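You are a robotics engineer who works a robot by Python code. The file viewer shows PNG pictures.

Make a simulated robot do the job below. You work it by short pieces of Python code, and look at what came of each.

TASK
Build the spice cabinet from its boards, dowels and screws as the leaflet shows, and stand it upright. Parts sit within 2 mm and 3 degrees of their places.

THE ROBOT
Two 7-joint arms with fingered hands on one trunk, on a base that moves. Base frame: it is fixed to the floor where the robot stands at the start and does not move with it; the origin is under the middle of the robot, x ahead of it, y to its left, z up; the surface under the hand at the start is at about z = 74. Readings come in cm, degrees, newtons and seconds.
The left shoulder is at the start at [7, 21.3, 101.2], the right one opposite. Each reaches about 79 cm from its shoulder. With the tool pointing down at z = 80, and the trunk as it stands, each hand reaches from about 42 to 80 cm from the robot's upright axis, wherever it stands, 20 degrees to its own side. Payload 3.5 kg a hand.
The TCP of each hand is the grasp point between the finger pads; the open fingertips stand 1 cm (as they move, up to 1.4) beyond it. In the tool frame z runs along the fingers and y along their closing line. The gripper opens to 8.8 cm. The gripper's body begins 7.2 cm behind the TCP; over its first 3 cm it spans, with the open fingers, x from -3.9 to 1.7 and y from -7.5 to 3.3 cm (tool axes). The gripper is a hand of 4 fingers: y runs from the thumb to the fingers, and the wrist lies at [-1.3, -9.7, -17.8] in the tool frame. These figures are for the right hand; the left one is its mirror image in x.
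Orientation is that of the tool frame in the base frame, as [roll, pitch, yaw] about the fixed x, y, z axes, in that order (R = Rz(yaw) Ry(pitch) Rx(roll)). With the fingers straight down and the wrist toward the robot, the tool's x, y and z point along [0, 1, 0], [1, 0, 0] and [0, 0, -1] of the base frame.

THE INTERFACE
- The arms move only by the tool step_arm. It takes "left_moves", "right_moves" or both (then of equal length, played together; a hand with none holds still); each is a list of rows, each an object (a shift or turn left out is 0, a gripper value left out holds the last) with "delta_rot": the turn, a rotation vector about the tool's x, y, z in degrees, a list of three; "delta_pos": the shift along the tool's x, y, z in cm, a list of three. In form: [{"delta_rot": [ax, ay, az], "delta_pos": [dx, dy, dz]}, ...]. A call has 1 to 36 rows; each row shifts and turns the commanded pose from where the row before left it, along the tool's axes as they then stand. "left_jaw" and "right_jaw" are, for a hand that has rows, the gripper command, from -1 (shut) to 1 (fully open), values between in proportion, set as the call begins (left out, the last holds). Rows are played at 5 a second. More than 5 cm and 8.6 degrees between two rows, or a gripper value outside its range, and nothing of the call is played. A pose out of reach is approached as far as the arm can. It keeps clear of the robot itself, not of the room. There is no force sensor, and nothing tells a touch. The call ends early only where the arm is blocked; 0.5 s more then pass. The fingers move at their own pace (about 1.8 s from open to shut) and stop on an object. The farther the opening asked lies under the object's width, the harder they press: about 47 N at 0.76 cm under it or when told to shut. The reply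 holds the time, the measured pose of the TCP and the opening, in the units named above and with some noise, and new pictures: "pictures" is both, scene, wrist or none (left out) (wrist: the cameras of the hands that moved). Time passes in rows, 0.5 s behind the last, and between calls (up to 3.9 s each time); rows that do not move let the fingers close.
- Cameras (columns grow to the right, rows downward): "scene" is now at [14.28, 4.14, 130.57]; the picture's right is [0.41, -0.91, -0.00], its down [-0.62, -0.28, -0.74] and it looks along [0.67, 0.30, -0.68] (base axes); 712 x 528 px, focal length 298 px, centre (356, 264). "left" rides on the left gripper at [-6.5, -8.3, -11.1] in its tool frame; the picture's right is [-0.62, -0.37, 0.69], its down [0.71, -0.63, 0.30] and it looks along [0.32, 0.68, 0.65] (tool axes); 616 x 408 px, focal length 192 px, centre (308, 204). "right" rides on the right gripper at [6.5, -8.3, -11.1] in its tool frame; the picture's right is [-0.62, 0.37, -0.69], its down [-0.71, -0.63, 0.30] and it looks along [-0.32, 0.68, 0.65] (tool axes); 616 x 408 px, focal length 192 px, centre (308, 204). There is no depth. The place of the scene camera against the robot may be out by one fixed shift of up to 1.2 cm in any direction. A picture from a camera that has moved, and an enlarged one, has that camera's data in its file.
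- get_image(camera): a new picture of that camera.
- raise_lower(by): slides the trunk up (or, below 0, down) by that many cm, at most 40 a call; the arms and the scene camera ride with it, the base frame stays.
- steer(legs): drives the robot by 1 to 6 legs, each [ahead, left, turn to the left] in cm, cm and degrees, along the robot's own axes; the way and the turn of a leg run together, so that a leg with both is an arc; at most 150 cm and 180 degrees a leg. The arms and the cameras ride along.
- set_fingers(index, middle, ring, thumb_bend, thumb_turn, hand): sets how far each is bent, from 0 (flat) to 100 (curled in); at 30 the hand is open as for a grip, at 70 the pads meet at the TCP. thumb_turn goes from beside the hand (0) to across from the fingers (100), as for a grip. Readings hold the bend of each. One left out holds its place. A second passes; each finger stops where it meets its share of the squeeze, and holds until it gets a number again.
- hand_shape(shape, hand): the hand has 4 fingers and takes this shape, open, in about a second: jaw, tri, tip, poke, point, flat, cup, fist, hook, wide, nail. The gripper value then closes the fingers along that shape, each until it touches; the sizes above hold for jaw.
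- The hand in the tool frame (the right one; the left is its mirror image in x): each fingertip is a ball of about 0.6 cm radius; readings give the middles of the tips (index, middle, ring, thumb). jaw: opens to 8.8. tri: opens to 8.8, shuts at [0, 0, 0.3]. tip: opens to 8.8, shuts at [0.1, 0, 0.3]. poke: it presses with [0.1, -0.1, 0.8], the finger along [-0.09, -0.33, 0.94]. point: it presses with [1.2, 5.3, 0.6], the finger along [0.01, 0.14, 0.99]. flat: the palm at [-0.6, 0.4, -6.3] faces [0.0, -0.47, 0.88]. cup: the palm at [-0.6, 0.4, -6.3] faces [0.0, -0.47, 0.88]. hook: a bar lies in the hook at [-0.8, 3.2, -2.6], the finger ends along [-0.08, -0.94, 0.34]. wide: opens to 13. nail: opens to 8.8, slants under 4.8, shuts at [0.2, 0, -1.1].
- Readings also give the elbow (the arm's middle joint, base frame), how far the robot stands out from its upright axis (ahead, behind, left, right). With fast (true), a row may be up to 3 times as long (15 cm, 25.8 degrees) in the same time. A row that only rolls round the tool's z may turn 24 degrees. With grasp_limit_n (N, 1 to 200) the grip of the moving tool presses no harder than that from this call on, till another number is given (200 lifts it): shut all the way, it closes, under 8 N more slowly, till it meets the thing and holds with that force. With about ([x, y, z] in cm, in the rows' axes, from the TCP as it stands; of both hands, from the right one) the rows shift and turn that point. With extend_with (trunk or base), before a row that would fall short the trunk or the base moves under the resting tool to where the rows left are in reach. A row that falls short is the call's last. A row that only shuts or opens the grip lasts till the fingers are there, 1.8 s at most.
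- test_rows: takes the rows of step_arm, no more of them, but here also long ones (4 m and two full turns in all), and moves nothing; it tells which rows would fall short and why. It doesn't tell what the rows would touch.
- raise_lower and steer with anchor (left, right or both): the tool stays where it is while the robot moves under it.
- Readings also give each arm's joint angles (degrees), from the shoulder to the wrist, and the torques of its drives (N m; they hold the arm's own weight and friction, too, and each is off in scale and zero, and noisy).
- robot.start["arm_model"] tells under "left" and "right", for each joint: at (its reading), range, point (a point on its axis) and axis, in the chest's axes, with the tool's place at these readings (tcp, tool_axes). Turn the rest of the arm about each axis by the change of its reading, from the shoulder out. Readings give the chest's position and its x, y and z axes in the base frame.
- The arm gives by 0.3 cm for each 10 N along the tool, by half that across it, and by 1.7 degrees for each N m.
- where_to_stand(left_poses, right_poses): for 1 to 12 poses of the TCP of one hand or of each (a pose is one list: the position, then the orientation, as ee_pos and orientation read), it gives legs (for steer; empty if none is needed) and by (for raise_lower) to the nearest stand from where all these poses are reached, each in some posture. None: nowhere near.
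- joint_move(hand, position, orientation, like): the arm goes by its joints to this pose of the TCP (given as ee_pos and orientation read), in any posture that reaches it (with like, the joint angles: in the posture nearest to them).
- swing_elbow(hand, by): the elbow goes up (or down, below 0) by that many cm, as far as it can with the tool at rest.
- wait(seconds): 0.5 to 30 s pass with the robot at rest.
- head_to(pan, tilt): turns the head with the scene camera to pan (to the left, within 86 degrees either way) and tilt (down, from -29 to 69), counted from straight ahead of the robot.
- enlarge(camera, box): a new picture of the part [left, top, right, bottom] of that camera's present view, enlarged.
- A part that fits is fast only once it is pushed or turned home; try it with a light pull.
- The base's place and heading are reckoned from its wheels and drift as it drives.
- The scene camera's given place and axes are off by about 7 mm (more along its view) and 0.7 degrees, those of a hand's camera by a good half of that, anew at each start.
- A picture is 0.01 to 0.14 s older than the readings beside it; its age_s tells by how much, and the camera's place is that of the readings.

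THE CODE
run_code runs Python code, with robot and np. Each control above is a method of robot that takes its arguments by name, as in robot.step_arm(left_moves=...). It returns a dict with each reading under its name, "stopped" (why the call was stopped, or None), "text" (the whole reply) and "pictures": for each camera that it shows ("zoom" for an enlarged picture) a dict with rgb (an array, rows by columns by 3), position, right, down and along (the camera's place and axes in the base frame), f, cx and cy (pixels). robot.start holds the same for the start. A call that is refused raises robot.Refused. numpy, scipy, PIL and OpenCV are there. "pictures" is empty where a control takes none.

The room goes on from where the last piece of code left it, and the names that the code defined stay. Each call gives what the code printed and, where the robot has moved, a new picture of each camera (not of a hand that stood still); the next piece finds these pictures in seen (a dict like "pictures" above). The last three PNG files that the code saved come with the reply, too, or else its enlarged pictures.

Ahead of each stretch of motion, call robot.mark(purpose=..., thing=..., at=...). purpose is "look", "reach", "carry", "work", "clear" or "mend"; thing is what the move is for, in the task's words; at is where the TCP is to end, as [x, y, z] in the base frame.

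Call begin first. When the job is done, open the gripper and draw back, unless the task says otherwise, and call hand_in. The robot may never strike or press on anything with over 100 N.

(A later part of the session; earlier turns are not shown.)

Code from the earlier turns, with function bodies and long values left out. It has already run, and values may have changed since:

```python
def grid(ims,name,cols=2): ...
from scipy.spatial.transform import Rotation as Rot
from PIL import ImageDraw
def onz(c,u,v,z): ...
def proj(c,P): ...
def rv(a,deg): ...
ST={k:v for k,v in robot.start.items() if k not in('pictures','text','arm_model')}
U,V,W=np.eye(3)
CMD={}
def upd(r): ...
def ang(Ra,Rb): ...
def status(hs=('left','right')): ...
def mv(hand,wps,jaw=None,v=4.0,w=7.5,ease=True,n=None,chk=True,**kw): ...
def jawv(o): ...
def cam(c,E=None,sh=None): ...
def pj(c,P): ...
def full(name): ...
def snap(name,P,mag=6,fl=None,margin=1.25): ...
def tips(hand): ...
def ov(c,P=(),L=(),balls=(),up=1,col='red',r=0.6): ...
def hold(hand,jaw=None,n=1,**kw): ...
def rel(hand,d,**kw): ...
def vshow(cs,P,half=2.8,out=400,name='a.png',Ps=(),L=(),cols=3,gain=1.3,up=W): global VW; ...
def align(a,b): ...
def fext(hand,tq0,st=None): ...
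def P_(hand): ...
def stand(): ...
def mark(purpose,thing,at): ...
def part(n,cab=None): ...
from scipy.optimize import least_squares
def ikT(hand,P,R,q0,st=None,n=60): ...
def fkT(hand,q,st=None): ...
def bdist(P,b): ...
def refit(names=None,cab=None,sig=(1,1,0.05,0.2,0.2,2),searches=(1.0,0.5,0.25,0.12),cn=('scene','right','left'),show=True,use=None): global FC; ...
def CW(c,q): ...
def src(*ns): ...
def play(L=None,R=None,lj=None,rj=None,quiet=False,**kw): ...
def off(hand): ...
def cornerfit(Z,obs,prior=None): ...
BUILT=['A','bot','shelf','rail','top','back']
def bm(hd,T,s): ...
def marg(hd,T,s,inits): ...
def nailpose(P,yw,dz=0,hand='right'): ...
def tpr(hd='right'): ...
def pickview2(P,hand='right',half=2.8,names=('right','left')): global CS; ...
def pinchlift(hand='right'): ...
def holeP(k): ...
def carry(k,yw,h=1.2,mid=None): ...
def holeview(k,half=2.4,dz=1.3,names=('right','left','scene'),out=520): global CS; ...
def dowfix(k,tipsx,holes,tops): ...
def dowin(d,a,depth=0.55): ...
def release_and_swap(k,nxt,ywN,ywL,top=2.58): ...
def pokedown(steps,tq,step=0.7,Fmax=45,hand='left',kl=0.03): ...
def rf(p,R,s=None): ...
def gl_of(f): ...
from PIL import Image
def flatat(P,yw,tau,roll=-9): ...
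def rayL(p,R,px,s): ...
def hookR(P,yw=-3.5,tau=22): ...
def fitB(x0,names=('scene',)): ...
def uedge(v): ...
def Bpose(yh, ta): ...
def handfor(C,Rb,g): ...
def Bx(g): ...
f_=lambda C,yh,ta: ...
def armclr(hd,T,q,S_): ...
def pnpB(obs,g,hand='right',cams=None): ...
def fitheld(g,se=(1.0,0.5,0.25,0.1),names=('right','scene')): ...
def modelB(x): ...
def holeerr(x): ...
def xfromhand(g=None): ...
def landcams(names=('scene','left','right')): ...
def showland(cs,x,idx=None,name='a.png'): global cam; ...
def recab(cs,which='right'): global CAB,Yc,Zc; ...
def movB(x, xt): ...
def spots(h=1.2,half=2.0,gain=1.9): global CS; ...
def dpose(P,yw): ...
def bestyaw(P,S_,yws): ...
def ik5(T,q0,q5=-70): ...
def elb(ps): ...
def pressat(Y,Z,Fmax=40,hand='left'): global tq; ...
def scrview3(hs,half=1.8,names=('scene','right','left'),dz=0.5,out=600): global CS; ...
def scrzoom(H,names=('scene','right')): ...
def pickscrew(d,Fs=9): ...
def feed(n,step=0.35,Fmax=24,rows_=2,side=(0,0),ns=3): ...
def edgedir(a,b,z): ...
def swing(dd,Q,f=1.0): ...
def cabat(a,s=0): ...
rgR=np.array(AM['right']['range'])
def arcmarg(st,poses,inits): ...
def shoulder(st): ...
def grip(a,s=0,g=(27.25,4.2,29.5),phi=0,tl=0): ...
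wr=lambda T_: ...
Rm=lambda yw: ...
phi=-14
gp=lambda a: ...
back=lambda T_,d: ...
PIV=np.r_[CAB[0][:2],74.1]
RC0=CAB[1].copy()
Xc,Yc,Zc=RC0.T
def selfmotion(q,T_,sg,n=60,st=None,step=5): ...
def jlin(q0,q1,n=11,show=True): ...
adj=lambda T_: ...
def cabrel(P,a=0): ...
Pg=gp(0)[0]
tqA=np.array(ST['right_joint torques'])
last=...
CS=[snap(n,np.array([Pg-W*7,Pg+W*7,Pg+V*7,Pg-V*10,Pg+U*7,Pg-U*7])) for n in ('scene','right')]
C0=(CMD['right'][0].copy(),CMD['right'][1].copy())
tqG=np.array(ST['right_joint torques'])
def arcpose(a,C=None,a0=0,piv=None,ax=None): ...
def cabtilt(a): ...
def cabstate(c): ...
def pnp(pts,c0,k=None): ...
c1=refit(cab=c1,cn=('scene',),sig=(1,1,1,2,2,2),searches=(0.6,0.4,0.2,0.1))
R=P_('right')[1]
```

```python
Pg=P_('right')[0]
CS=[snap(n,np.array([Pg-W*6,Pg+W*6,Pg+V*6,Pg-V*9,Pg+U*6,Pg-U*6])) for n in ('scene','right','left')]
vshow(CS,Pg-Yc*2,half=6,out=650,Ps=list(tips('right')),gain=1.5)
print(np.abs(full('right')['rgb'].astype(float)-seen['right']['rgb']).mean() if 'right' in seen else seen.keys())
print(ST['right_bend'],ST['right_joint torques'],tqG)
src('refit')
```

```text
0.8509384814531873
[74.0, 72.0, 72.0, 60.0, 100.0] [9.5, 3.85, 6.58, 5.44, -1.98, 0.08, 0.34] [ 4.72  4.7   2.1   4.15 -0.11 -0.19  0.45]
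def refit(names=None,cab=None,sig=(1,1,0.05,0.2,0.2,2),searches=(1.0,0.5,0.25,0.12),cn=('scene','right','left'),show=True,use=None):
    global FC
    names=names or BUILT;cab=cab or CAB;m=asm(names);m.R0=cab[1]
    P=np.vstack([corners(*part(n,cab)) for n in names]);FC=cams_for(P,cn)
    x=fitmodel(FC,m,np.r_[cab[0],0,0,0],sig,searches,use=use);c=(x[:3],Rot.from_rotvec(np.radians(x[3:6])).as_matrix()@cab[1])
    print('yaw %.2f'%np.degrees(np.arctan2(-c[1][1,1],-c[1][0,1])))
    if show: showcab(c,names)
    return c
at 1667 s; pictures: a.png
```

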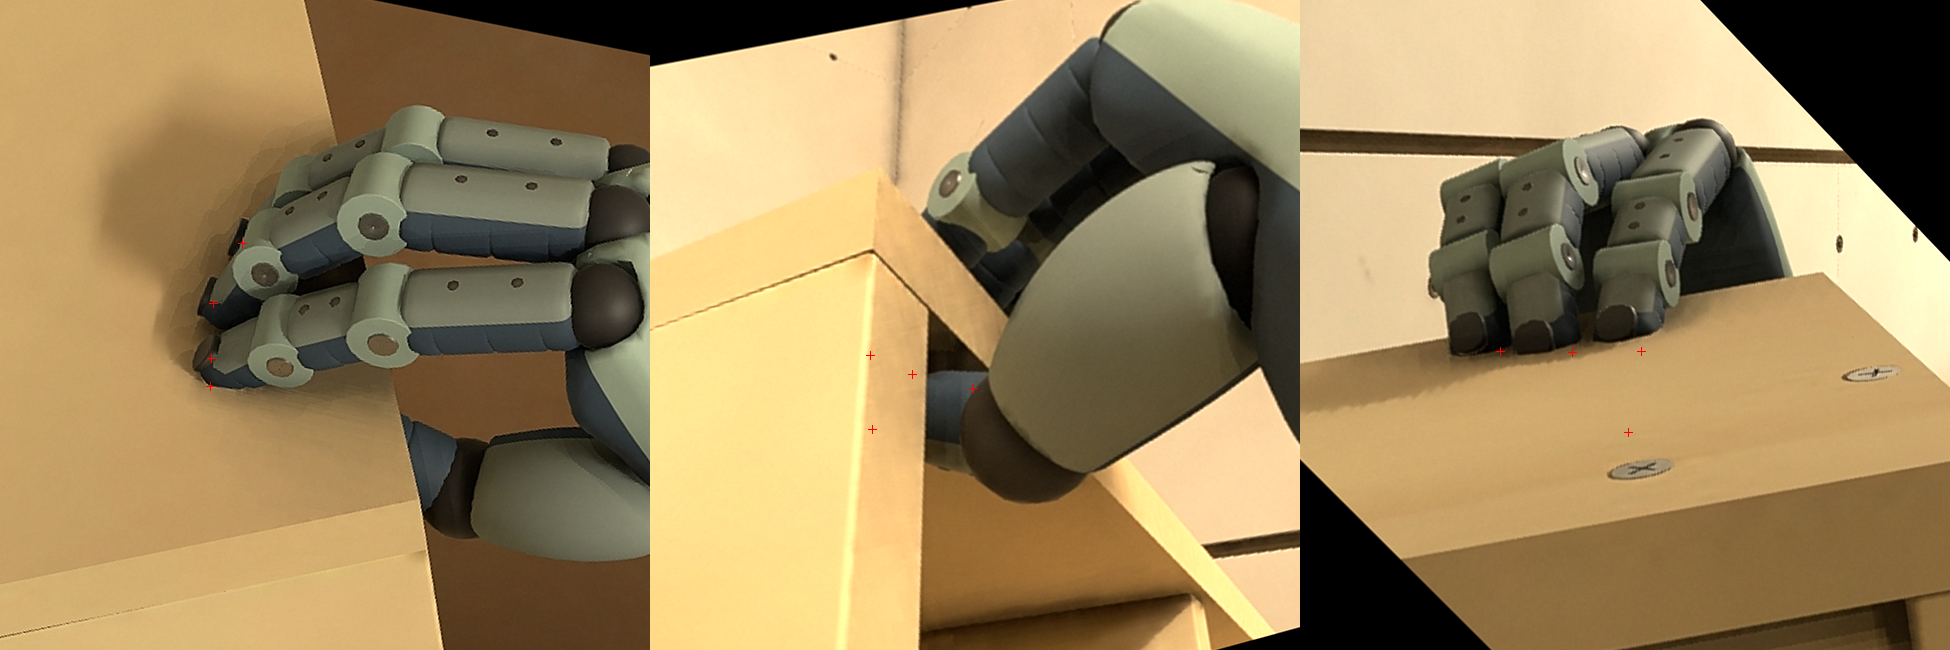

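```python
a_,pf,pb=cabstate(c1)
def flatcab(pb,yh,a):
    Yv=np.array([np.cos(np.radians(yh)),np.sin(np.radians(yh)),0]);R0_=np.c_[W,Yv,np.cross(W,Yv)];return (pb-Yv*14,rv(Yv,a+1e-9)@R0_)
RTn=np.array([[0,1,0],[0,0,1],[1,0,0.]])@rv([0,1,0],phi)
gT=(P_('right')[0]-pf)@c1[1];PB_=np.r_[pb[:2],74.15];YH=119.5
def handat(a,lead=3,dr=0.0):
    o_,R_=flatcab(PB_,YH,a);g=gT*np.array([1,0,1])*(1+dr/40.3)+np.array([0,gT[1],0]);return (o_+R_@g,flatcab(PB_,YH,a+lead)[1]@RTn)
T_=handat(11);o=off('right');print(T_[0]-P_('right')[0],ang(T_[1],P_('right')[1]))
mv('right',[(T_[0]-o,T_[1])],v=0.7,w=1.5)
print(ST['right_fingertips'])
c2=refit(cab=(flatcab(PB_,YH,11)[0]+flatcab(PB_,YH,11)[1][:,0]*1.5,flatcab(PB_,YH,11)[1]),cn=('scene',),sig=(1,1,1,3,3,3),searches=(2.0,1.2,0.8,0.4,0.2,0.1));cabstate(c2)
```

```text
tilt 9.4 roll -5.3 Y heading 120.6 pivot front [92.6  43.79 75.68] back [85.5  55.79 74.38] TCP in cab [27.88  2.94 29.16]
[ 1.9  -1.88 -0.47] 4.972484027105368
right at [ 70.81  34.64 107.03] dev [-0.1  -0.08 -0.33] rot [-0.4  0.3  0.1] open 0.02 q [39, 62, 96, 117, -45, -37, -98]
[[0.39, -0.24, 0.12], [-0.9, 0.03, 0.35], [-2.39, 0.59, 0.02], [-0.57, -1.48, 0.05]]
fit [94.03 44.03 76.25 -1.32 -2.23  2.19] n 59 inl 24 edges 13 sd [0.04 0.04 0.06 0.08 0.07 0.06] shift 
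yaw -58.33
tilt 9.8 roll -2.3 Y heading 121.7 pivot front [93.84 43.85 74.78] back [86.5  55.75 74.22] TCP in cab [27.79  2.98 29.57]
at 1669 s; pictures: scene, right, a.png
```

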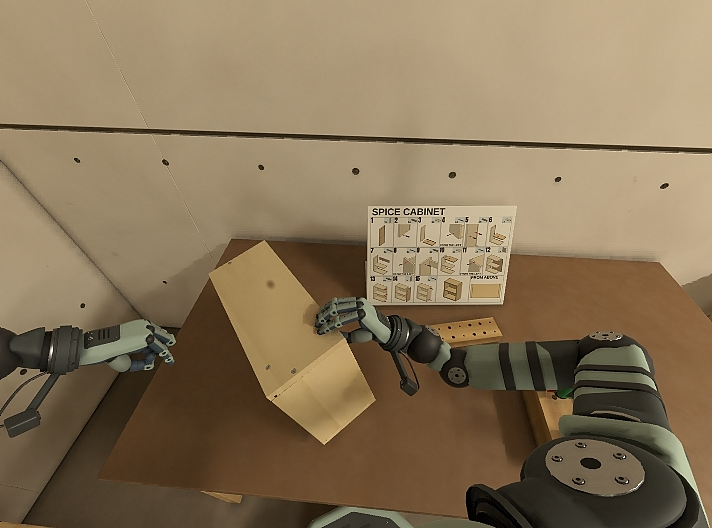

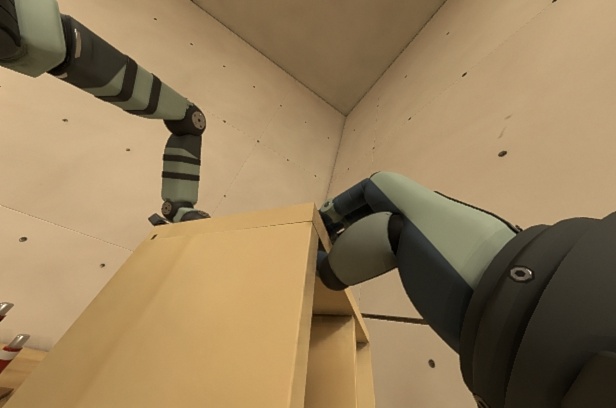

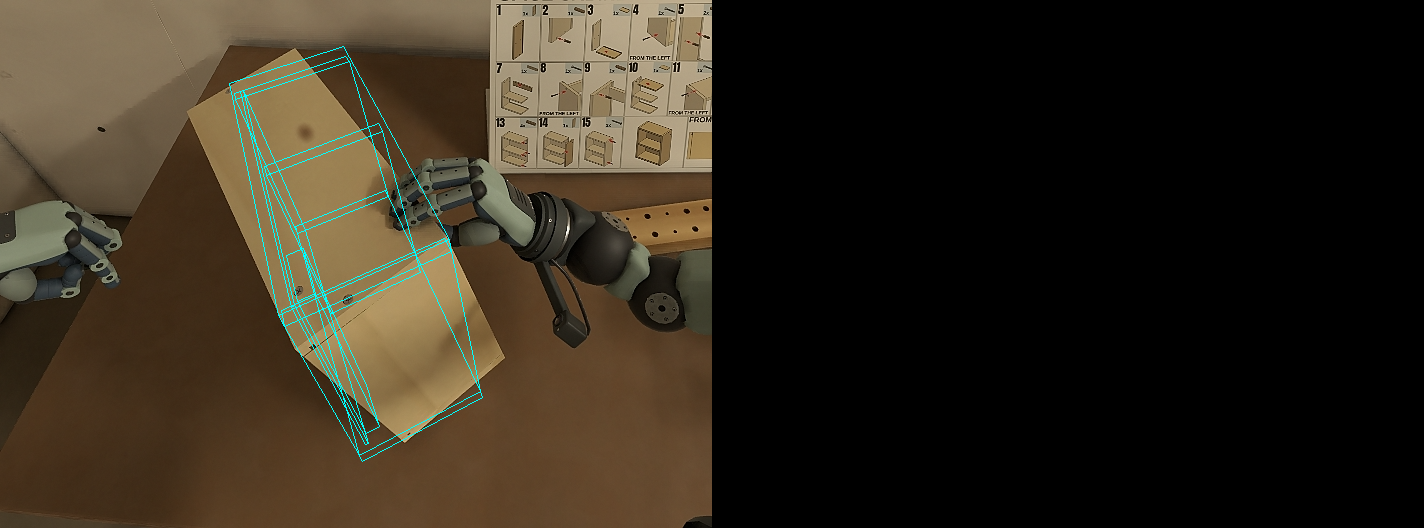

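```python
c2=pnp([((26.5,14,0),(209,274)),((26.5,0,0),(264,240)),((26.5,14,34),(268,398)),((-1.5,14,34),(324,445)),((-1.5,0,34),(375,399))],c1)
c2=refit(cab=c2,cn=('scene',),sig=(1,1,1,2,2,2),searches=(0.8,0.4,0.2,0.1));a_,pf,pb=cabstate(c2)
def report(c):
    print('corners',[(l,CW(c,l).round(1).tolist()) for l in ((-1.5,0,0),(-1.5,14,0),(-1.5,0,34),(-1.5,14,34))],'CG',CW(c,(12.5,7.57,17.6)),'grip',tips('right').mean(0))
    R=P_('right')[1];print('tool in cab',(c[1].T@R).round(2).T.tolist())
    print([((t_-c[0])@c[1]+[1.5,0,0]).round(1).tolist() for t_ in tips('right')])
    b=CW(c,(-1.5,14,0));g=tips('right')[3];cg=CW(c,(12.5,7.57,17.6));e=(g-b)[:2];e/=np.linalg.norm(e);print('CG off the diagonal (+ = toward the back)',-np.cross(e,(cg-b)[:2]).round(2))
report(c2);report(c1)
```

```text
pnp res 0.8
fit [95.19 46.69 78.34 -0.24  0.18 -0.44] n 345 inl 310 edges 15 sd [0.02 0.03 0.03 0.04 0.04 0.05] shift 
yaw -47.67
tilt 6.8 roll -10.3 Y heading 132.3 pivot front [95.24 46.38 76.87] back [85.97 56.56 74.36] TCP in cab [27.75  2.25 29.48]
corners [((-1.5, 0, 0), [95.2, 46.4, 76.9]), ((-1.5, 14, 0), [86.0, 56.6, 74.4]), ((-1.5, 0, 34), [69.8, 24.2, 80.9]), ((-1.5, 14, 34), [60.5, 34.4, 78.4])] CG [76.61 43.36 91.26] grip [ 71.52  34.96 106.55]
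tool in cab [[0.21, 0.39, 0.89], [0.97, -0.22, -0.13], [0.15, 0.89, -0.43]]
[[27.6, 2.6, 29.8], [27.6, 2.2, 28.5], [27.8, 1.2, 27.3], [26.2, 2.4, 29.1]]
CG off the diagonal (+ = toward the back) 0.29
corners [((-1.5, 0, 0), [92.6, 43.8, 75.7]), ((-1.5, 14, 0), [85.5, 55.8, 74.4]), ((-1.5, 0, 34), [63.5, 27.2, 81.2]), ((-1.5, 14, 34), [56.4, 39.1, 79.9])] CG [75.01 43.94 91.61] grip [ 71.52  34.96 106.55]
tool in cab [[0.11, 0.24, 0.97], [0.99, -0.09, -0.09], [0.07, 0.97, -0.24]]
[[27.1, 0.5, 28.6], [27.2, 0.4, 27.3], [27.6, -0.3, 25.9], [25.7, 0.4, 27.8]]
CG off the diagonal (+ = toward the back) 1.96
at 1669 s; pictures: a.png
```

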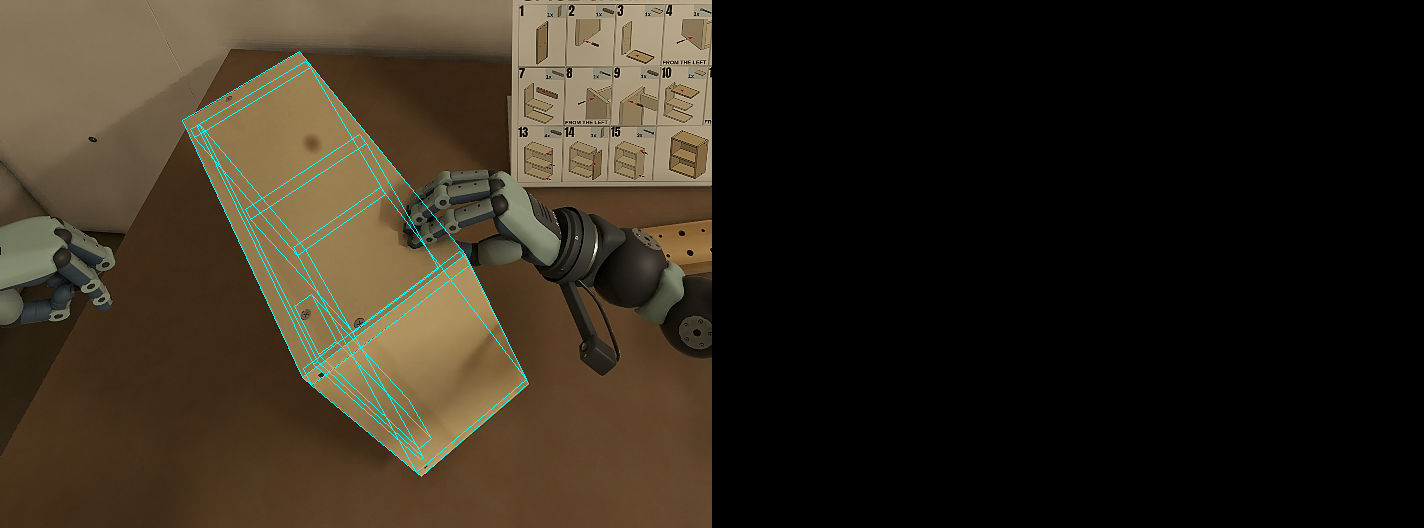

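```python
b=CW(c2,(-1.5,14,0));b[2]=74.2;Zv=c2[1][:,2];Zh=Zv*[1,1,0];Zh/=np.linalg.norm(Zh)
Q1_=align(Zv,Zh);R1_=Q1_@c2[1];Q2_=align(R1_[:,0],W);print(ang(np.eye(3),Q1_),ang(np.eye(3),Q2_))
p,R=P_('right');o=off('right');fr=lambda Q,f:Rot.from_rotvec(Rot.from_matrix(Q).as_rotvec()*f).as_matrix()
wps=[(b+fr(Q1_,f)@(p-b)-o,fr(Q1_,f)@CMD['right'][1]) for f in (0.5,1)]
Rend=Q2_@R1_@RTn@rv([0,1,0],-6);Rmid=Q1_@CMD['right'][1];Qr=Rend@Rmid.T
for f in (0.33,0.66,1): wps.append((b+fr(Q2_,f)@Q1_@(p-b)-o-W*0.35*f,fr(Qr,f)@Rmid))
for w_ in wps: print(w_[0],w_[1][:,2].round(2))
mark('mend','spice cabinet',wps[-1][0])
mv('right',wps,v=0.8,w=2)
print(ST['right_fingertips'])
Rf=Q2_@R1_;c3=refit(cab=(b-Rf[:,1]*14+W*1.5,Rf),cn=('scene',),sig=(2,2,1,3,3,5),searches=(2.0,1.2,0.8,0.4,0.2,0.1));cabstate(c3);report(c3)
```

```text
6.734751744138514 10.40178615187443
[ 69.48  33.48 105.79] [-0.27  0.96 -0.03]
[ 68.14  32.31 104.1 ] [-0.27  0.96 -0.01]
[ 69.29  30.98 103.54] [-0.3   0.95 -0.  ]
[ 70.43  29.68 102.88] [-0.33  0.94 -0.  ]
[ 71.58  28.36 102.09] [-0.36  0.93 -0.  ]
right at [ 71.61  28.21 102.22] dev [ 0.03 -0.15  0.13] rot [ 0.6 -0.1  0.3] open 0.0 q [29, 58, 102, 97, -62, -66, -88]
[[0.38, -0.1, 0.16], [-0.91, 0.08, 0.3], [-2.27, 0.07, -0.04], [-0.12, -1.5, 0.1]]
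fit [95.61 45.15 76.74 -2.66 -2.32 -0.46] n 242 inl 135 edges 15 sd [0.03 0.03 0.04 0.05 0.05 0.04] shift 
yaw -49.36
tilt -0.0 roll -3.5 Y heading 130.6 pivot front [95.67 45.08 75.24] back [86.57 55.69 74.38] TCP in cab [27.11  1.2  29.24]
corners [((-1.5, 0, 0), [95.7, 45.1, 75.2]), ((-1.5, 14, 0), [86.6, 55.7, 74.4]), ((-1.5, 0, 34), [69.9, 22.9, 75.2]), ((-1.5, 14, 34), [60.8, 33.5, 74.4])] CG [76.83 40.01 88.75] grip [ 72.24  28.61 101.86]
tool in cab [[0.02, 0.33, 0.94], [1.0, -0.07, 0.01], [0.07, 0.94, -0.33]]
[[27.0, 1.5, 29.5], [27.2, 1.2, 28.3], [27.1, 0.4, 27.1], [25.6, 1.4, 29.1]]
CG off the diagonal (+ = toward the back) 1.05
at 1673 s; pictures: scene, right, a.png
```

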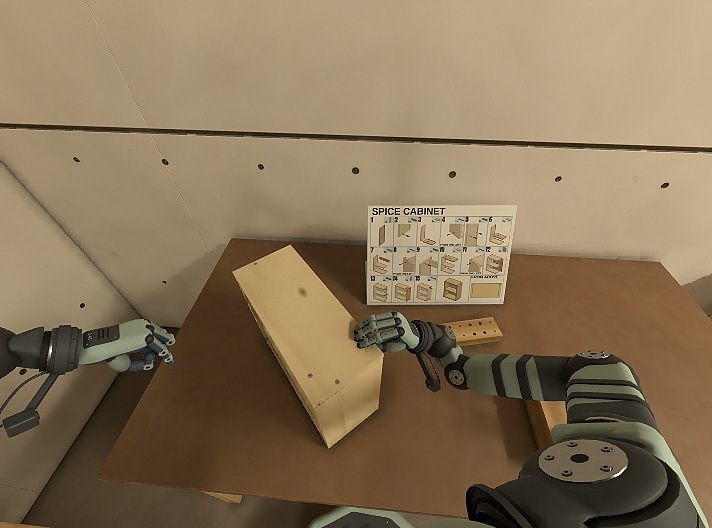

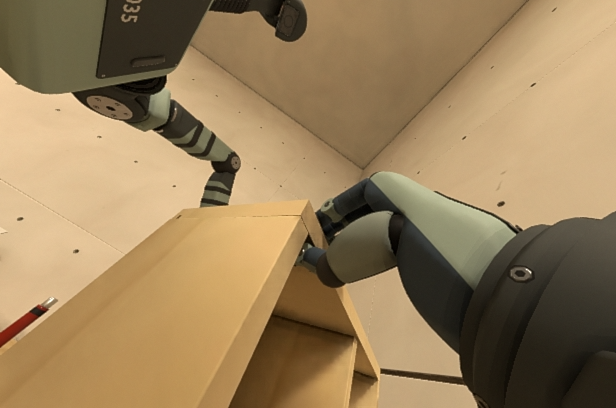

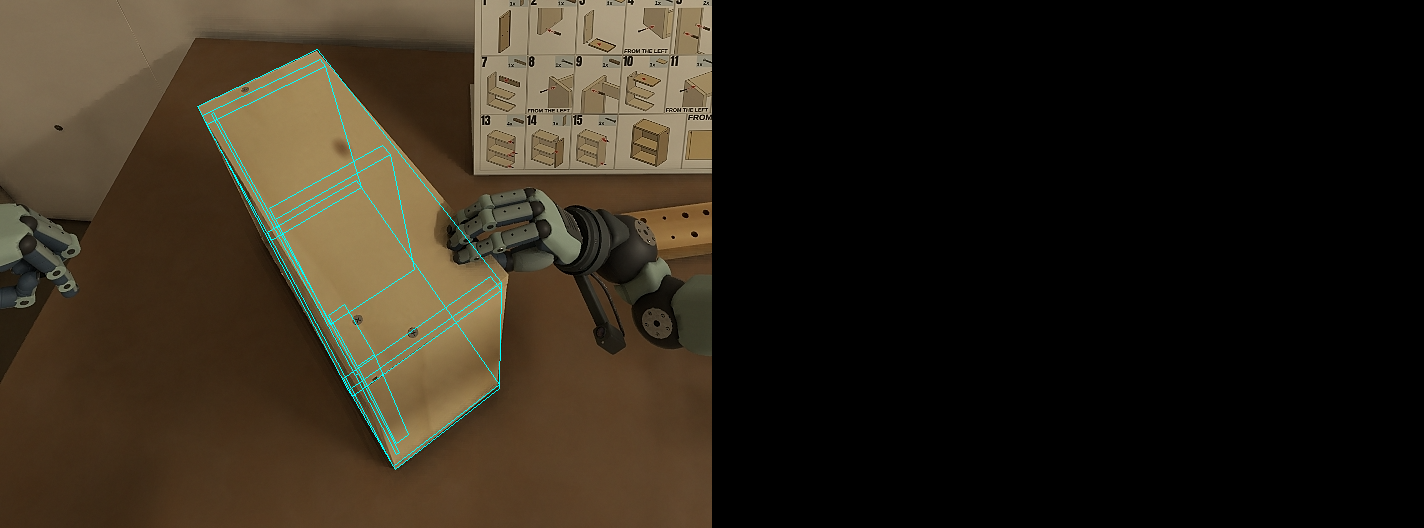

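```python
c3=pnp([((26.5,14,0),(232,272)),((26.5,0,0),(290,245)),((26.5,14,34),(316,407)),((-1.5,14,34),(329,448)),((-1.5,0,34),(378,409)),((26.5,0,34),(383,351))],c3)
c3=refit(cab=c3,cn=('scene',),sig=(1,1,1,2,2,2),searches=(0.8,0.4,0.2,0.1));a_,pf,pb=cabstate(c3);report(c3)
```

```text
pnp res 2.0
fit [95.35 46.28 76.15 -0.42 -0.12 -0.85] n 589 inl 410 edges 25 sd [0.01 0.01 0.03 0.03 0.04 0.02] shift 
yaw -47.58
tilt -0.0 roll -1.2 Y heading 132.4 pivot front [95.37 46.25 74.65] back [85.93 56.59 74.35] TCP in cab [27.64  2.12 29.69]
corners [((-1.5, 0, 0), [95.4, 46.3, 74.7]), ((-1.5, 14, 0), [85.9, 56.6, 74.4]), ((-1.5, 0, 34), [70.3, 23.3, 74.6]), ((-1.5, 14, 34), [60.8, 33.7, 74.3])] CG [77.06 40.18 88.48] grip [ 72.24  28.61 101.86]
tool in cab [[0.0, 0.36, 0.93], [1.0, -0.03, 0.01], [0.03, 0.93, -0.36]]
[[27.5, 2.4, 30.0], [27.7, 2.1, 28.7], [27.7, 1.3, 27.6], [26.1, 2.2, 29.5]]
CG off the diagonal (+ = toward the back) 0.52
at 1673 s; pictures: a.png
```

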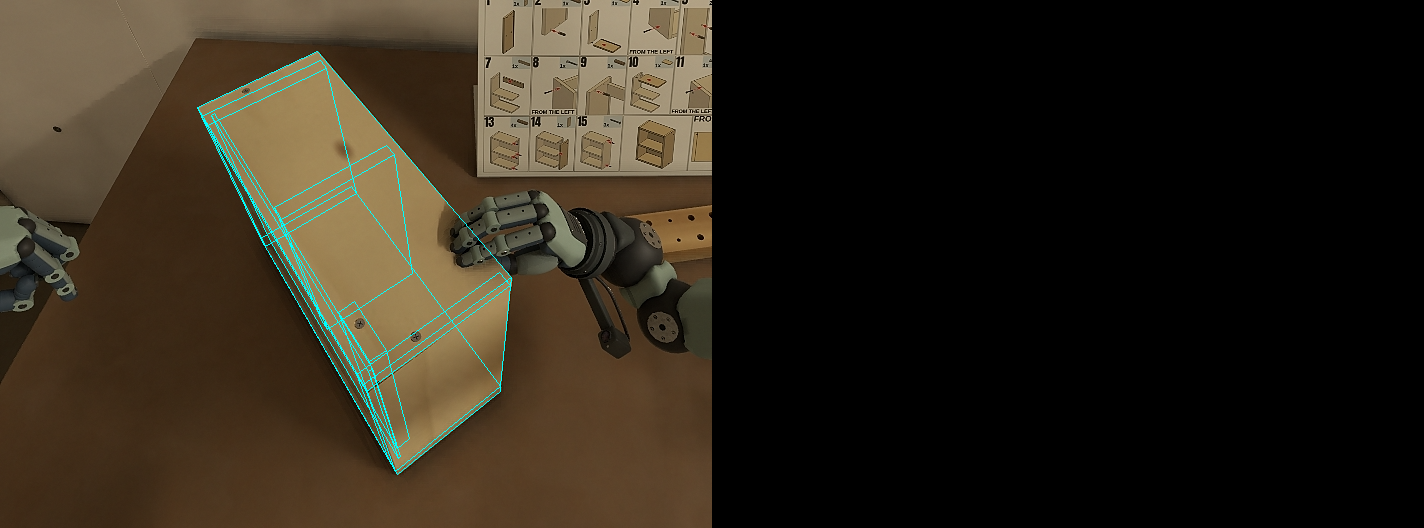

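```python
Yn=c3[1][:,1]*[1,1,0];Yn/=np.linalg.norm(Yn)
c,Rc=CMD['right'];mark('mend','spice cabinet',c-Yn*8)
mv('right',[c-Yn*0.4-W*0.7],n=3,quiet=True)
hold('right',jawv(4.5),n=4,quiet=True)
mv('right',[c-Yn*8-W*0.8],v=2.0)
c4=refit(cab=c3,cn=('scene',),sig=(1,1,0.3,1,1,2),searches=(1.0,0.6,0.3,0.15,0.1));cabstate(c4)
k=cam(full('scene'));print('table',[onz(k,*p_,74.08).round(1) for p_ in ((232,238),(98,479))])
```

```text
right at [ 76.85  22.52 101.29] dev [-0.12  0.06  0.  ] rot [0.2 0.1 0.2] open 4.52 q [16, 49, 131, 79, -72, -82, -58]
fit [95.23 46.24 75.78  1.1   1.04 -1.18] n 604 inl 405 edges 24 sd [0.02 0.01 0.03 0.03 0.04 0.02] shift 
yaw -48.76
tilt 0.0 roll 0.3 Y heading 131.2 pivot front [95.22 46.24 74.28] back [85.99 56.77 74.35] TCP in cab [27.03 -5.59 29.46]
table [array([126.4,  82.8,  74.1]), array([50.2, 80.3, 74.1])]
at 1678 s; pictures: scene, right, a.png
```

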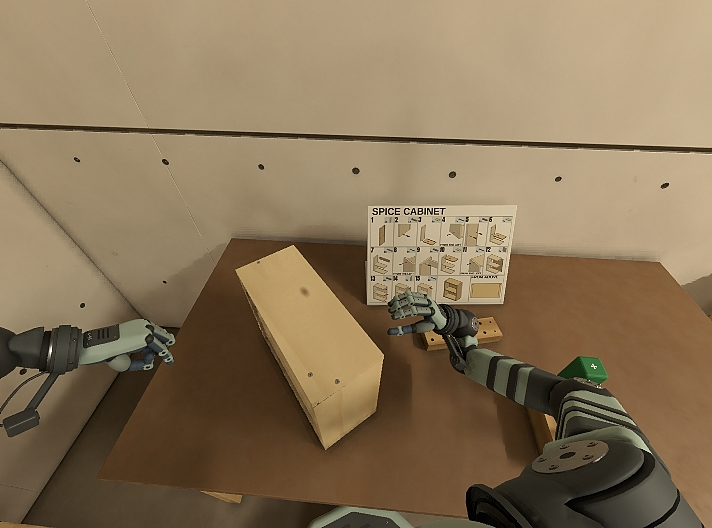

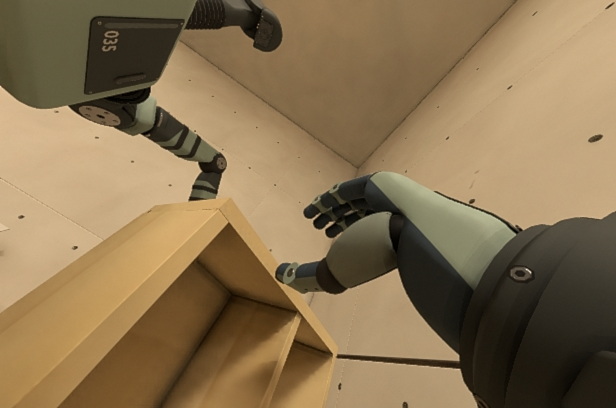

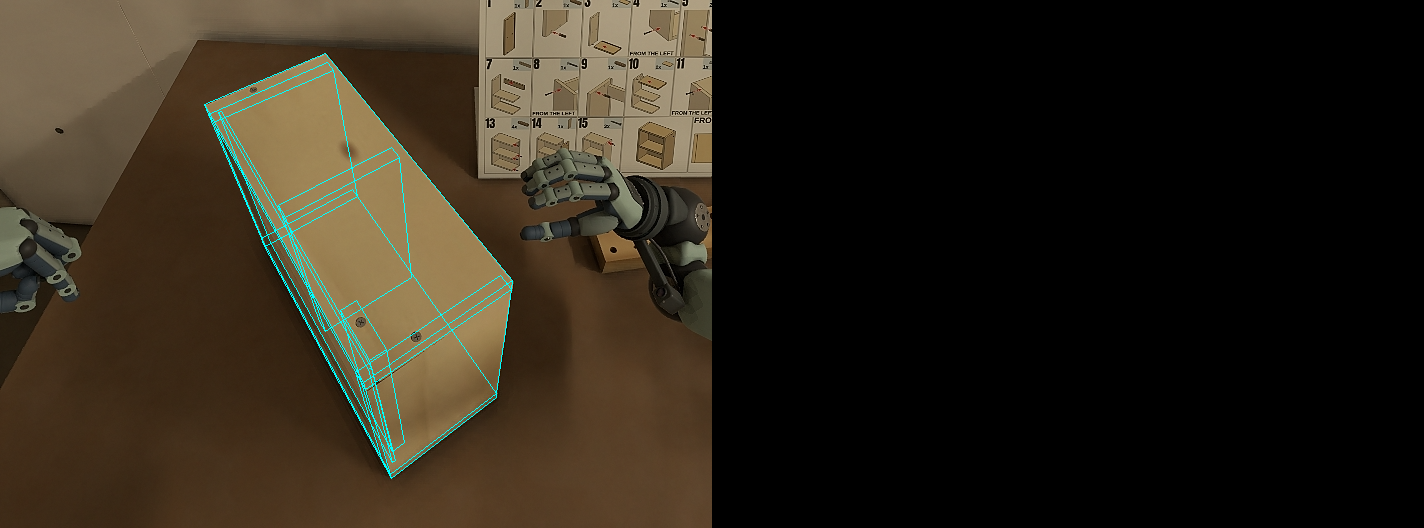

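```python
CAB=(np.array([95.2,46.25,75.67]),flatcab(np.array([0,0,0.]),131.3,0)[1]);print(CAB[1].round(2))
upd(robot.hand_shape(shape='point',hand='right'));print(ST['right_fingertips'],ST['right_bend'])
p,R=P_('right');Pm=p+R@np.array([0,-3,-8.])
CS=[snap(n,np.array([Pm+R[:,i]*s_*13 for i in range(3) for s_ in (-1,1)])) for n in ('scene','right')]
HM=[((1.2,5.3,0),0.7,'tip'),((1.15,5.0,-1.6),0.85,'dip'),((1.0,4.4,-3.7),0.9,'pip'),((0.7,2.5,-7.2),1.2,'mcp1'),((-1.0,2.4,-6.9),1.2,'mcp2'),((-2.7,1.9,-7.4),1.2,'mcp3'),((-0.9,0.6,-2.4),1.3,'pip2'),((-2.3,0.2,-3),1.3,'pip3'),((0.3,-2,-6),2.0,'th'),((0,-3.5,-8.5),2.2,'thb'),((-1,-1.5,-9.5),3.2,'palm'),((-1.2,-6,-13),3.9,'flange'),((-1.3,-9.7,-17.8),4.8,'wrist'),((6.5,-8.3,-11.1),1.8,'cam'),((4,-8,-13),1.5,'brk')]
ims=[ov(CS[0],P=list(tips('right')),up=1.5)]
d_=ImageDraw.Draw(ims[0])
for l,r_,n_ in HM:
    Pw=p+R@np.array(l);x,y=((pj(CS[0],Pw)+0.5)*1.5-0.5)[0];s_=1.5*r_*CS[0]['f']/((Pw-CS[0]['p'])@CS[0]['M'][:,2]);d_.ellipse([x-s_,y-s_,x+s_,y+s_],outline='lime')
ims.append(ov(CS[1],P=list(tips('right')),up=1.3));grid(ims,'a.png')
print('view dir in tool',R.T@(Pm-CS[0]['p'])/np.linalg.norm(Pm-CS[0]['p']))
```

```text
[[ 0.   -0.66 -0.75]
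 [ 0.    0.75 -0.66]
 [ 1.    0.    0.  ]]
[[1.12, 5.38, 0.03], [-0.83, -0.76, -4.34], [-2.17, -0.78, -4.93], [1.47, 2.84, -2.26]] [28.0, 96.0, 97.0, 97.0, 59.0]
view dir in tool [-0.44 -0.81 -0.38]
at 1679 s; pictures: scene, right
```

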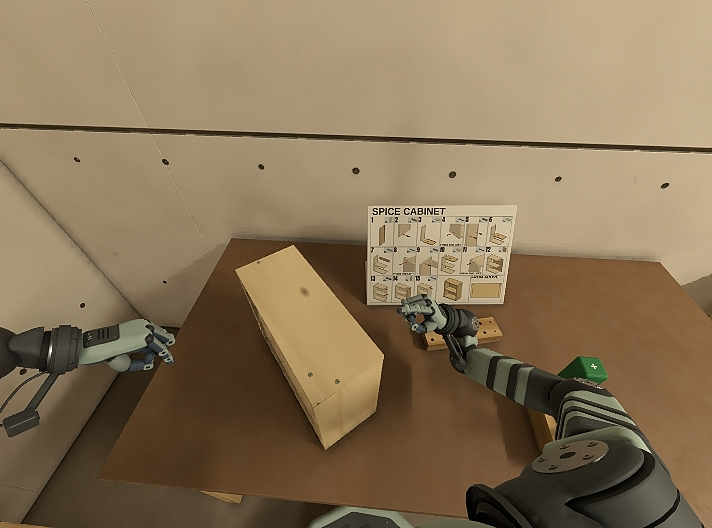

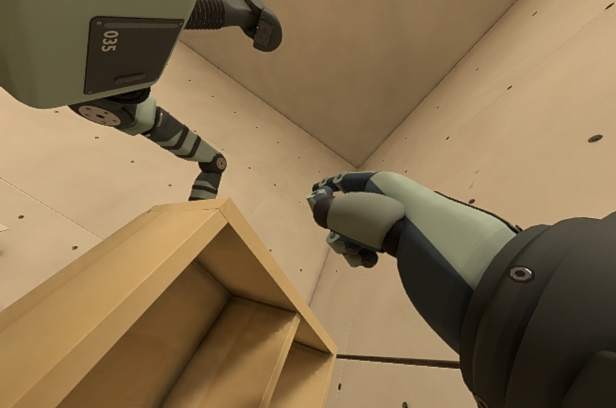

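```python
grid([im.resize((im.width*3//4,im.height*3//4)) for im in ims],'a.png')
HM=[h for h in HM if h[2]!='th']+[((1.47,2.84,-2.26),0.8,'tht'),((1.2,0.6,-3.6),1.1,'th1'),((0.6,-1.5,-6),1.7,'th2')]
BALL=np.array([1.12,5.38,0.03]);R00=np.array([[0,1,0],[0,0,1],[1,0,0.]]);DG=np.array([1,0,1.])/2**.5
def Rhook(rho,th,dg=45):
    dv=np.array([np.cos(np.radians(dg)),0,np.sin(np.radians(dg))]);return rv(np.cross([0,1,0],dv),th+1e-9)@rv([0,1,0],-rho+1e-9)@R00
def hookpose(cp,rho,th,dl=0,Yh=7.8,dg=45):
    o_,R_=cp;Rt=R_@Rhook(rho,th,dg);return (o_+R_@np.array([25.85-dl,Yh,31.85-dl])-Rt@BALL,Rt)
cp0=(np.zeros(3),np.eye(3));bx={n:part(n,(np.array([1.5,0,0]),np.eye(3))) for n in BUILT}
def hclear(T_,boxes=None,n=4):
    P=np.array([T_[0]+T_[1]@np.array(h[0]) for h in HM[1:]]);r=np.array([h[1] for h in HM[1:]]);out=[]
    for k_,b in (boxes or bx).items():
        d=bdist(P,b)-r;out+=[(round(float(d[j]),1),k_,HM[1+j][2]) for j in range(len(d))]
    return sorted(out)[:n]
for rho in (15,30,45,60):
    for th in (10,20):
        T_=hookpose(cp0,rho,th);print(rho,th,'wrist',wr(T_).round(1),hclear(T_,n=6))
```

```text
15 10 wrist [ 9.9 -7.3 23.6] [(-0.2, 'top', 'cam'), (0.1, 'top', 'dip'), (0.4, 'B', 'dip'), (0.4, 'top', 'tht'), (0.6, 'top', 'pip'), (1.1, 'B', 'pip')]
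15 20 wrist [ 8.2 -4.1 21.9] [(-0.5, 'top', 'cam'), (0.3, 'top', 'dip'), (0.6, 'B', 'dip'), (0.6, 'top', 'tht'), (1.0, 'top', 'pip'), (1.4, 'top', 'th1')]
30 10 wrist [12.  -7.1 20.2] [(0.2, 'top', 'dip'), (0.3, 'B', 'dip'), (0.8, 'top', 'pip'), (1.0, 'B', 'pip'), (1.1, 'top', 'tht'), (1.4, 'B', 'mcp3')]
30 20 wrist [10.3 -3.8 18.5] [(-0.2, 'shelf', 'wrist'), (0.3, 'top', 'dip'), (0.5, 'B', 'dip'), (1.2, 'shelf', 'flange'), (1.2, 'top', 'pip'), (1.3, 'top', 'tht')]
45 10 wrist [14.9 -7.1 17.4] [(0.1, 'B', 'mcp3'), (0.2, 'top', 'dip'), (0.3, 'B', 'dip'), (0.8, 'B', 'pip'), (0.9, 'B', 'mcp2'), (0.9, 'B', 'pip3')]
45 20 wrist [13.2 -3.8 15.8] [(-0.8, 'shelf', 'flange'), (-0.6, 'shelf', 'wrist'), (0.4, 'top', 'dip'), (0.5, 'B', 'dip'), (0.9, 'B', 'mcp3'), (1.1, 'B', 'pip3')]
60 10 wrist [18.4 -7.3 15.5] [(-1.2, 'B', 'mcp3'), (-0.7, 'B', 'pip3'), (-0.1, 'B', 'mcp2'), (0.2, 'B', 'dip'), (0.2, 'B', 'palm'), (0.2, 'B', 'pip2')]
60 20 wrist [16.7 -4.2 13.9] [(-1.8, 'shelf', 'flange'), (-0.5, 'B', 'pip3'), (-0.4, 'B', 'mcp3'), (-0.1, 'shelf', 'wrist'), (0.4, 'B', 'dip'), (0.4, 'B', 'pip2')]
at 1679 s; pictures: a.png
```

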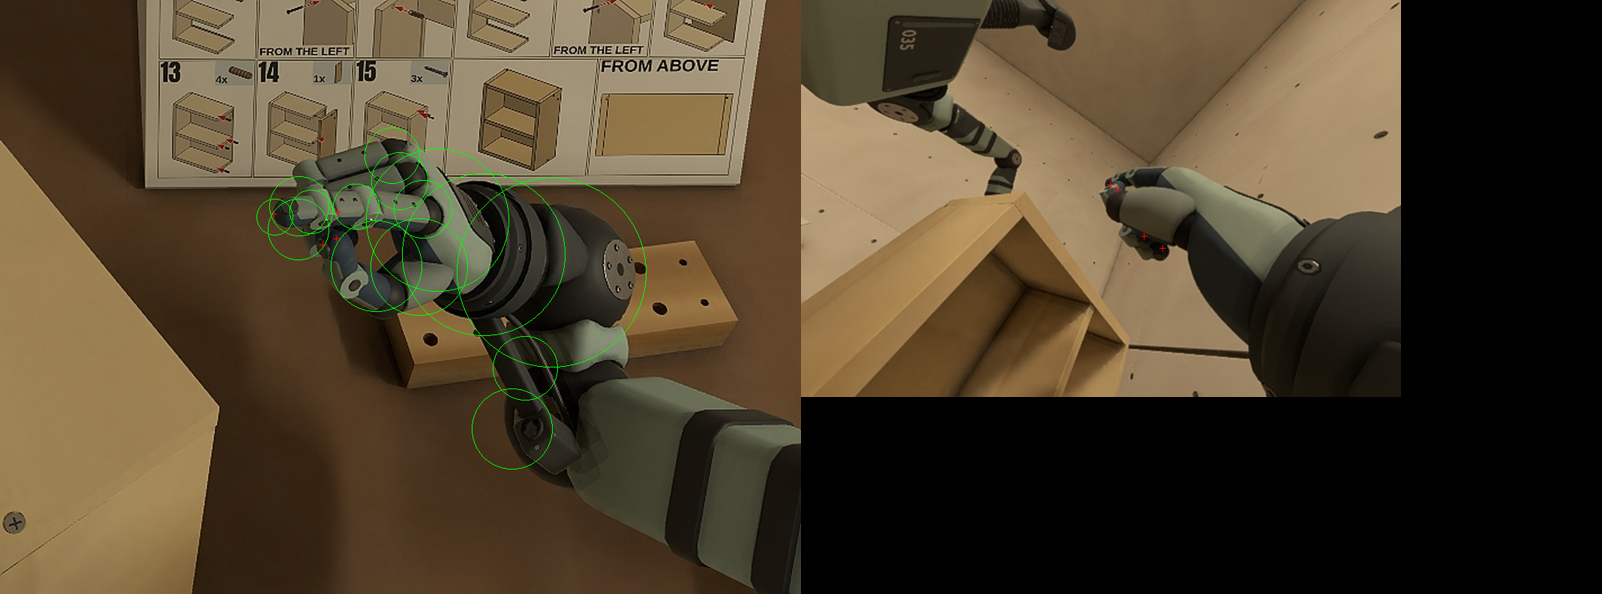

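```python
def hd2(h): return np.array([np.cos(np.radians(h)),np.sin(np.radians(h)),0])
def cabpc(pc,yh,a,Yh=7.8): return flatcab(np.r_[pc[:2],74.1]+hd2(yh)*(14-Yh),yh,a)
xh=lambda a:31.85*np.cos(np.radians(a))-25.85*np.sin(np.radians(a))
def dragpath(pc,yh,a0,a1,dH,n=40):
    pc=np.array(pc[:2],float);H0=pc-hd2(yh-90)[:2]*xh(a0);out=[]
    for t in np.linspace(0,1,n+1):
        a=a0+(a1-a0)*t;Hh=H0+np.array(dH)*t;e=pc-Hh;e/=np.linalg.norm(e);pc=Hh+e*xh(a);out.append((pc.copy(),np.degrees(np.arctan2(e[1],e[0]))+90,a))
    return out
pc0=(CAB[0]+CAB[1][:,1]*7.8)[:2]
rth=lambda a:(25+15*a/90,17-3*a/90)
for dH in ((-5.5,4.5),(-3,5),(0,4)):
    dp=dragpath(pc0,131.3,0,22,dH);pc1,yh1,_=dp[-1];print('dH',dH,pc1,yh1)
    A_=[hookpose(cabpc(pc0,131.3,0),*rth(0),dl=1.5,Yh=-2)]+[hookpose(cabpc(*s_),*rth(s_[2])) for s_ in dp[::20]]+[hookpose(cabpc(pc1,yh1,a),*rth(a)) for a in (35,50,62,76,90)]+[hookpose(cabpc(pc1,yh1,90),*rth(90),dl=1.5,Yh=-2)]
    print([wr(T_).round().tolist() for T_ in A_])
    for st in (stand(),(32,23,28,110),(37,31,45,112),(37,35,50,106),(37,31,52,120),(37,27,40,106),(37,38,40,108)):
        q=np.array(ST['right_joint angles']);ms=[]
        for T_ in A_:
            q,e=ikT('right',*T_,q,st,n=40);ms.append(round(min((q-rgR[:,0]).min(),(rgR[:,1]-q).min())) if e<0.25 else None)
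            if len(ms) in (2,9): ms.append(q.round().astype(int).tolist())
        print(np.round(st),ms)
```

```text
dH (-5.5, 4.5) [78.42 44.38] 116.29826778150846
[[91.0, 23.0, 83.0], [83.0, 29.0, 84.0], [78.0, 28.0, 88.0], [72.0, 27.0, 91.0], [76.0, 29.0, 94.0], [82.0, 31.0, 96.0], [86.0, 33.0, 96.0], [91.0, 36.0, 95.0], [96.0, 38.0, 92.0], [99.0, 29.0, 90.0]]
[ 32.  23.  28. 120.] [None, None, [35, 21, 118, 55, -11, -114, -123], 21, 33, 29, 27, 28, 21, [53, 4, 126, 27, -34, -60, -57], None, None]
[ 32  23  28 110] [None, 13, [34, 29, 126, 80, -12, -102, -113], 35, 29, 29, 29, 30, 32, [64, 17, 98, 48, -52, -30, -37], None, 19]
[ 37  31  45 112] [None, None, [-7, 61, 146, 108, 5, -103, -148], 18, 5, 8, 13, 16, 20, [47, 63, 99, 97, -64, -19, -50], 25, 17]
[ 37  35  50 106] [None, None, [45, 87, 100, 119, 64, -114, -171], None, None, None, None, 9, 17, [49, 83, 98, 111, -67, -15, -47], 23, 10]
[ 37  31  52 120] [None, 3, [-7, 61, 136, 94, -10, -112, -151], None, 15, 6, 4, 7, 11, [24, 61, 113, 87, -73, -28, -48], 16, 8]
[ 37  27  40 106] [None, 18, [16, 53, 129, 110, -48, -90, -95], 18, 1, 7, 20, 25, 28, [65, 53, 91, 95, -56, -10, -50], 32, 26]
[ 37  38  40 108] [None, None, [-1, 74, 146, 114, 41, -110, -171], 8, None, 1, 11, 15, 21, [55, 71, 93, 104, -63, -19, -46], 26, 18]
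dH (-3, 5) [80.58 45.54] 118.43202246698685
[[91.0, 23.0, 83.0], [83.0, 29.0, 84.0], [79.0, 28.0, 88.0], [74.0, 28.0, 91.0], [79.0, 30.0, 94.0], [84.0, 33.0, 96.0], [89.0, 35.0, 96.0], [94.0, 37.0, 95.0], [99.0, 40.0, 92.0], [102.0, 30.0, 90.0]]
[ 32.  23.  28. 120.] [None, None, [35, 21, 118, 55, -11, -114, -123], 19, 35, 29, 28, 31, None, [64, -4, 140, 3, -1, -76, -83], None, None]
[ 32  23  28 110] [None, 13, [34, 29, 126, 80, -12, -102, -113], 31, 32, 29, 29, 30, 28, [64, 6, 112, 30, -43, -47, -40], None, None]
[ 37  31  45 112] [None, None, [-7, 61, 146, 108, 5, -103, -148], 15, 10, 14, 14, 17, 22, [50, 59, 99, 89, -62, -22, -45], 26, 19]
[ 37  35  50 106] [None, None, [45, 87, 100, 119, 64, -114, -171], None, None, None, None, 12, 19, [54, 78, 96, 103, -65, -17, -41], 25, 13]
[ 37  31  52 120] [None, 3, [-7, 61, 136, 94, -10, -112, -151], None, 10, 5, 5, 8, 13, [29, 57, 113, 79, -71, -31, -42], 18, 13]
[ 37  27  40 106] [None, 18, [16, 53, 129, 110, -48, -90, -95], 21, 7, 14, 23, 26, 29, [67, 49, 91, 86, -55, -14, -44], 33, 27]
[ 37  38  40 108] [None, None, [-1, 74, 146, 114, 41, -110, -171], 8, 3, 8, 12, 17, 23, [57, 66, 94, 96, -61, -22, -41], 28, 20]
dH (0, 4) [82.52 46.27] 124.29616656578384
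[[91.0, 23.0, 83.0], [83.0, 29.0, 84.0], [81.0, 29.0, 88.0], [78.0, 28.0, 91.0], [82.0, 30.0, 94.0], [87.0, 34.0, 96.0], [92.0, 36.0, 96.0], [97.0, 40.0, 95.0], [101.0, 42.0, 92.0], [105.0, 33.0, 90.0]]
[ 32.  23.  28. 120.] [None, None, [35, 21, 118, 55, -11, -114, -123], 15, 28, 31, 29, 17, None, [63, -2, 136, 9, 0, -74, -79], None, None]
[ 32  23  28 110] [None, 13, [34, 29, 126, 80, -12, -102, -113], 24, 30, 28, 28, 31, None, [73, -4, 136, 6, -1, -70, -72], None, None]
[ 37  31  45 112] [None, None, [-7, 61, 146, 108, 5, -103, -148], 11, 13, 11, 15, 19, 23, [53, 53, 100, 78, -61, -28, -36], 27, 23]
[ 37  35  50 106] [None, None, [45, 87, 100, 119, 64, -114, -171], None, None, None, 6, 14, 21, [56, 73, 97, 94, -63, -22, -34], 26, 17]
[ 37  31  52 120] [None, 3, [-7, 61, 136, 94, -10, -112, -151], None, 5, 3, 6, 10, 15, [33, 52, 114, 68, -69, -38, -33], 23, 1]
[ 37  27  40 106] [None, 18, [16, 53, 129, 110, -48, -90, -95], 22, 14, 22, 24, 26, 30, [67, 43, 93, 74, -54, -22, -35], 34, 29]
[ 37  38  40 108] [None, None, [-1, 74, 146, 114, 41, -110, -171], None, None, 7, 13, 19, 24, [58, 60, 96, 87, -60, -28, -33], 29, 22]
at 1679 s; pictures: none, as the robot has not moved
```

```python
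cpA=cabpc(pc0,131.3,0);bxW={n:part(n,CAB) for n in BUILT}
def entry(rho,th,dg):
    out=[]
    for yw,b in ((-26,(22.5,-2,25.5)),(-18,(23,2,27.5)),(-8,(24,5.8,29.8)),(0,(25.0,7.8,31.0))):
        Rt=rv(W,yw+1e-9)@cpA[1]@Rhook(rho,th,dg);out.append((cpA[0]+cpA[1]@np.array(b)-Rt@BALL,Rt))
    return out
for rho,th,dg in ((25,17,45),(28,12,20),(30,10,0),(33,14,10)):
    T_=hookpose(cp0,rho,th,dg=dg);print(rho,th,dg,hclear(T_,n=6))
    E_=entry(rho,th,dg);print('   entry',[hclear(T_,bxW,1)[0] for T_ in E_])
    for ch in (120,115,110):
        st=stand()[:3]+(ch,);q=np.array(ST['right_joint angles']);ms=[];els=[]
        for T_ in E_+[hookpose(cpA,rho,th,dg=dg)]:
            q,e=ikT('right',*T_,q,st,n=40);ms.append(round(min((q-rgR[:,0]).min(),(rgR[:,1]-q).min())) if e<0.25 else None);els.append(fkT('right',q,st)[2][3].round().tolist())
        print('  ',ch,ms,q.round().astype(int).tolist(),els[0],els[-1])
print(fkT('right',np.array(ST['right_joint angles']))[2][3])
```

```text
25 17 45 [(0.3, 'top', 'dip'), (0.5, 'B', 'dip'), (1.0, 'top', 'pip'), (1.0, 'top', 'tht'), (1.3, 'B', 'pip'), (1.5, 'shelf', 'wrist')]
   entry [(5.1, 'B', 'dip'), (3.4, 'B', 'dip'), (2.1, 'top', 'dip'), (1.1, 'shelf', 'wrist')]
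   120 [None, None, None, None, None] [37, 22, 115, 55, -7, -114, -129] [70.0, 11.0, 100.0] [68.0, 8.0, 98.0]
   115 [None, 2, 4, 3, 5] [35, 27, 121, 69, -9, -110, -121] [69.0, 6.0, 94.0] [68.0, 6.0, 93.0]
   110 [7, 11, 12, 11, 13] [33, 28, 127, 79, -15, -102, -110] [69.0, 3.0, 89.0] [68.0, 4.0, 88.0]
28 12 20 [(0.1, 'top', 'dip'), (0.5, 'B', 'dip'), (0.6, 'top', 'pip'), (0.9, 'top', 'tht'), (1.2, 'top', 'cam'), (1.3, 'B', 'pip')]
   entry [(5.0, 'B', 'dip'), (3.4, 'B', 'dip'), (1.9, 'top', 'dip'), (0.9, 'top', 'dip')]
   120 [None, None, None, None, 2] [34, 25, 117, 60, -13, -113, -129] [69.0, 9.0, 99.0] [68.0, 6.0, 98.0]
   115 [6, 8, 9, 8, 10] [32, 29, 122, 73, -19, -105, -119] [68.0, 3.0, 93.0] [68.0, 4.0, 93.0]
   110 [5, 12, 16, 15, 17] [32, 31, 125, 82, -31, -98, -104] [68.0, 1.0, 88.0] [68.0, 3.0, 88.0]
30 10 0 [(-0.0, 'top', 'dip'), (0.3, 'top', 'pip'), (0.4, 'B', 'dip'), (0.8, 'top', 'tht'), (1.1, 'top', 'cam'), (1.2, 'B', 'pip')]
   entry [(5.0, 'B', 'dip'), (3.3, 'B', 'dip'), (1.8, 'top', 'dip'), (0.8, 'top', 'dip')]
   120 [None, 2, 3, 3, 5] [32, 28, 118, 63, -18, -110, -128] [68.0, 6.0, 98.0] [68.0, 5.0, 98.0]
   115 [9, 11, 12, 11, 13] [32, 31, 121, 75, -26, -102, -117] [67.0, 2.0, 93.0] [68.0, 3.0, 93.0]
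   110 [7, 14, 19, 18, 20] [33, 33, 122, 83, -39, -95, -101] [67.0, 0.0, 88.0] [69.0, 2.0, 89.0]
33 14 10 [(0.0, 'top', 'dip'), (0.5, 'B', 'dip'), (0.5, 'top', 'pip'), (1.0, 'top', 'tht'), (1.4, 'B', 'pip'), (1.7, 'top', 'mcp1')]
   entry [(5.0, 'B', 'dip'), (3.4, 'B', 'dip'), (1.9, 'top', 'dip'), (0.9, 'top', 'dip')]
   120 [None, None, None, None, None] [34, 24, 118, 59, -14, -114, -133] [70.0, 11.0, 100.0] [68.0, 7.0, 98.0]
   115 [4, 6, 7, 6, 8] [32, 28, 123, 72, -19, -107, -124] [68.0, 4.0, 94.0] [68.0, 4.0, 93.0]
   110 [5, 11, 14, 13, 15] [32, 30, 127, 81, -29, -100, -110] [68.0, 2.0, 88.0] [68.0, 4.0, 88.0]
[ 64.79  -7.52 100.21]
at 1679 s; pictures: none, as the robot has not moved
```

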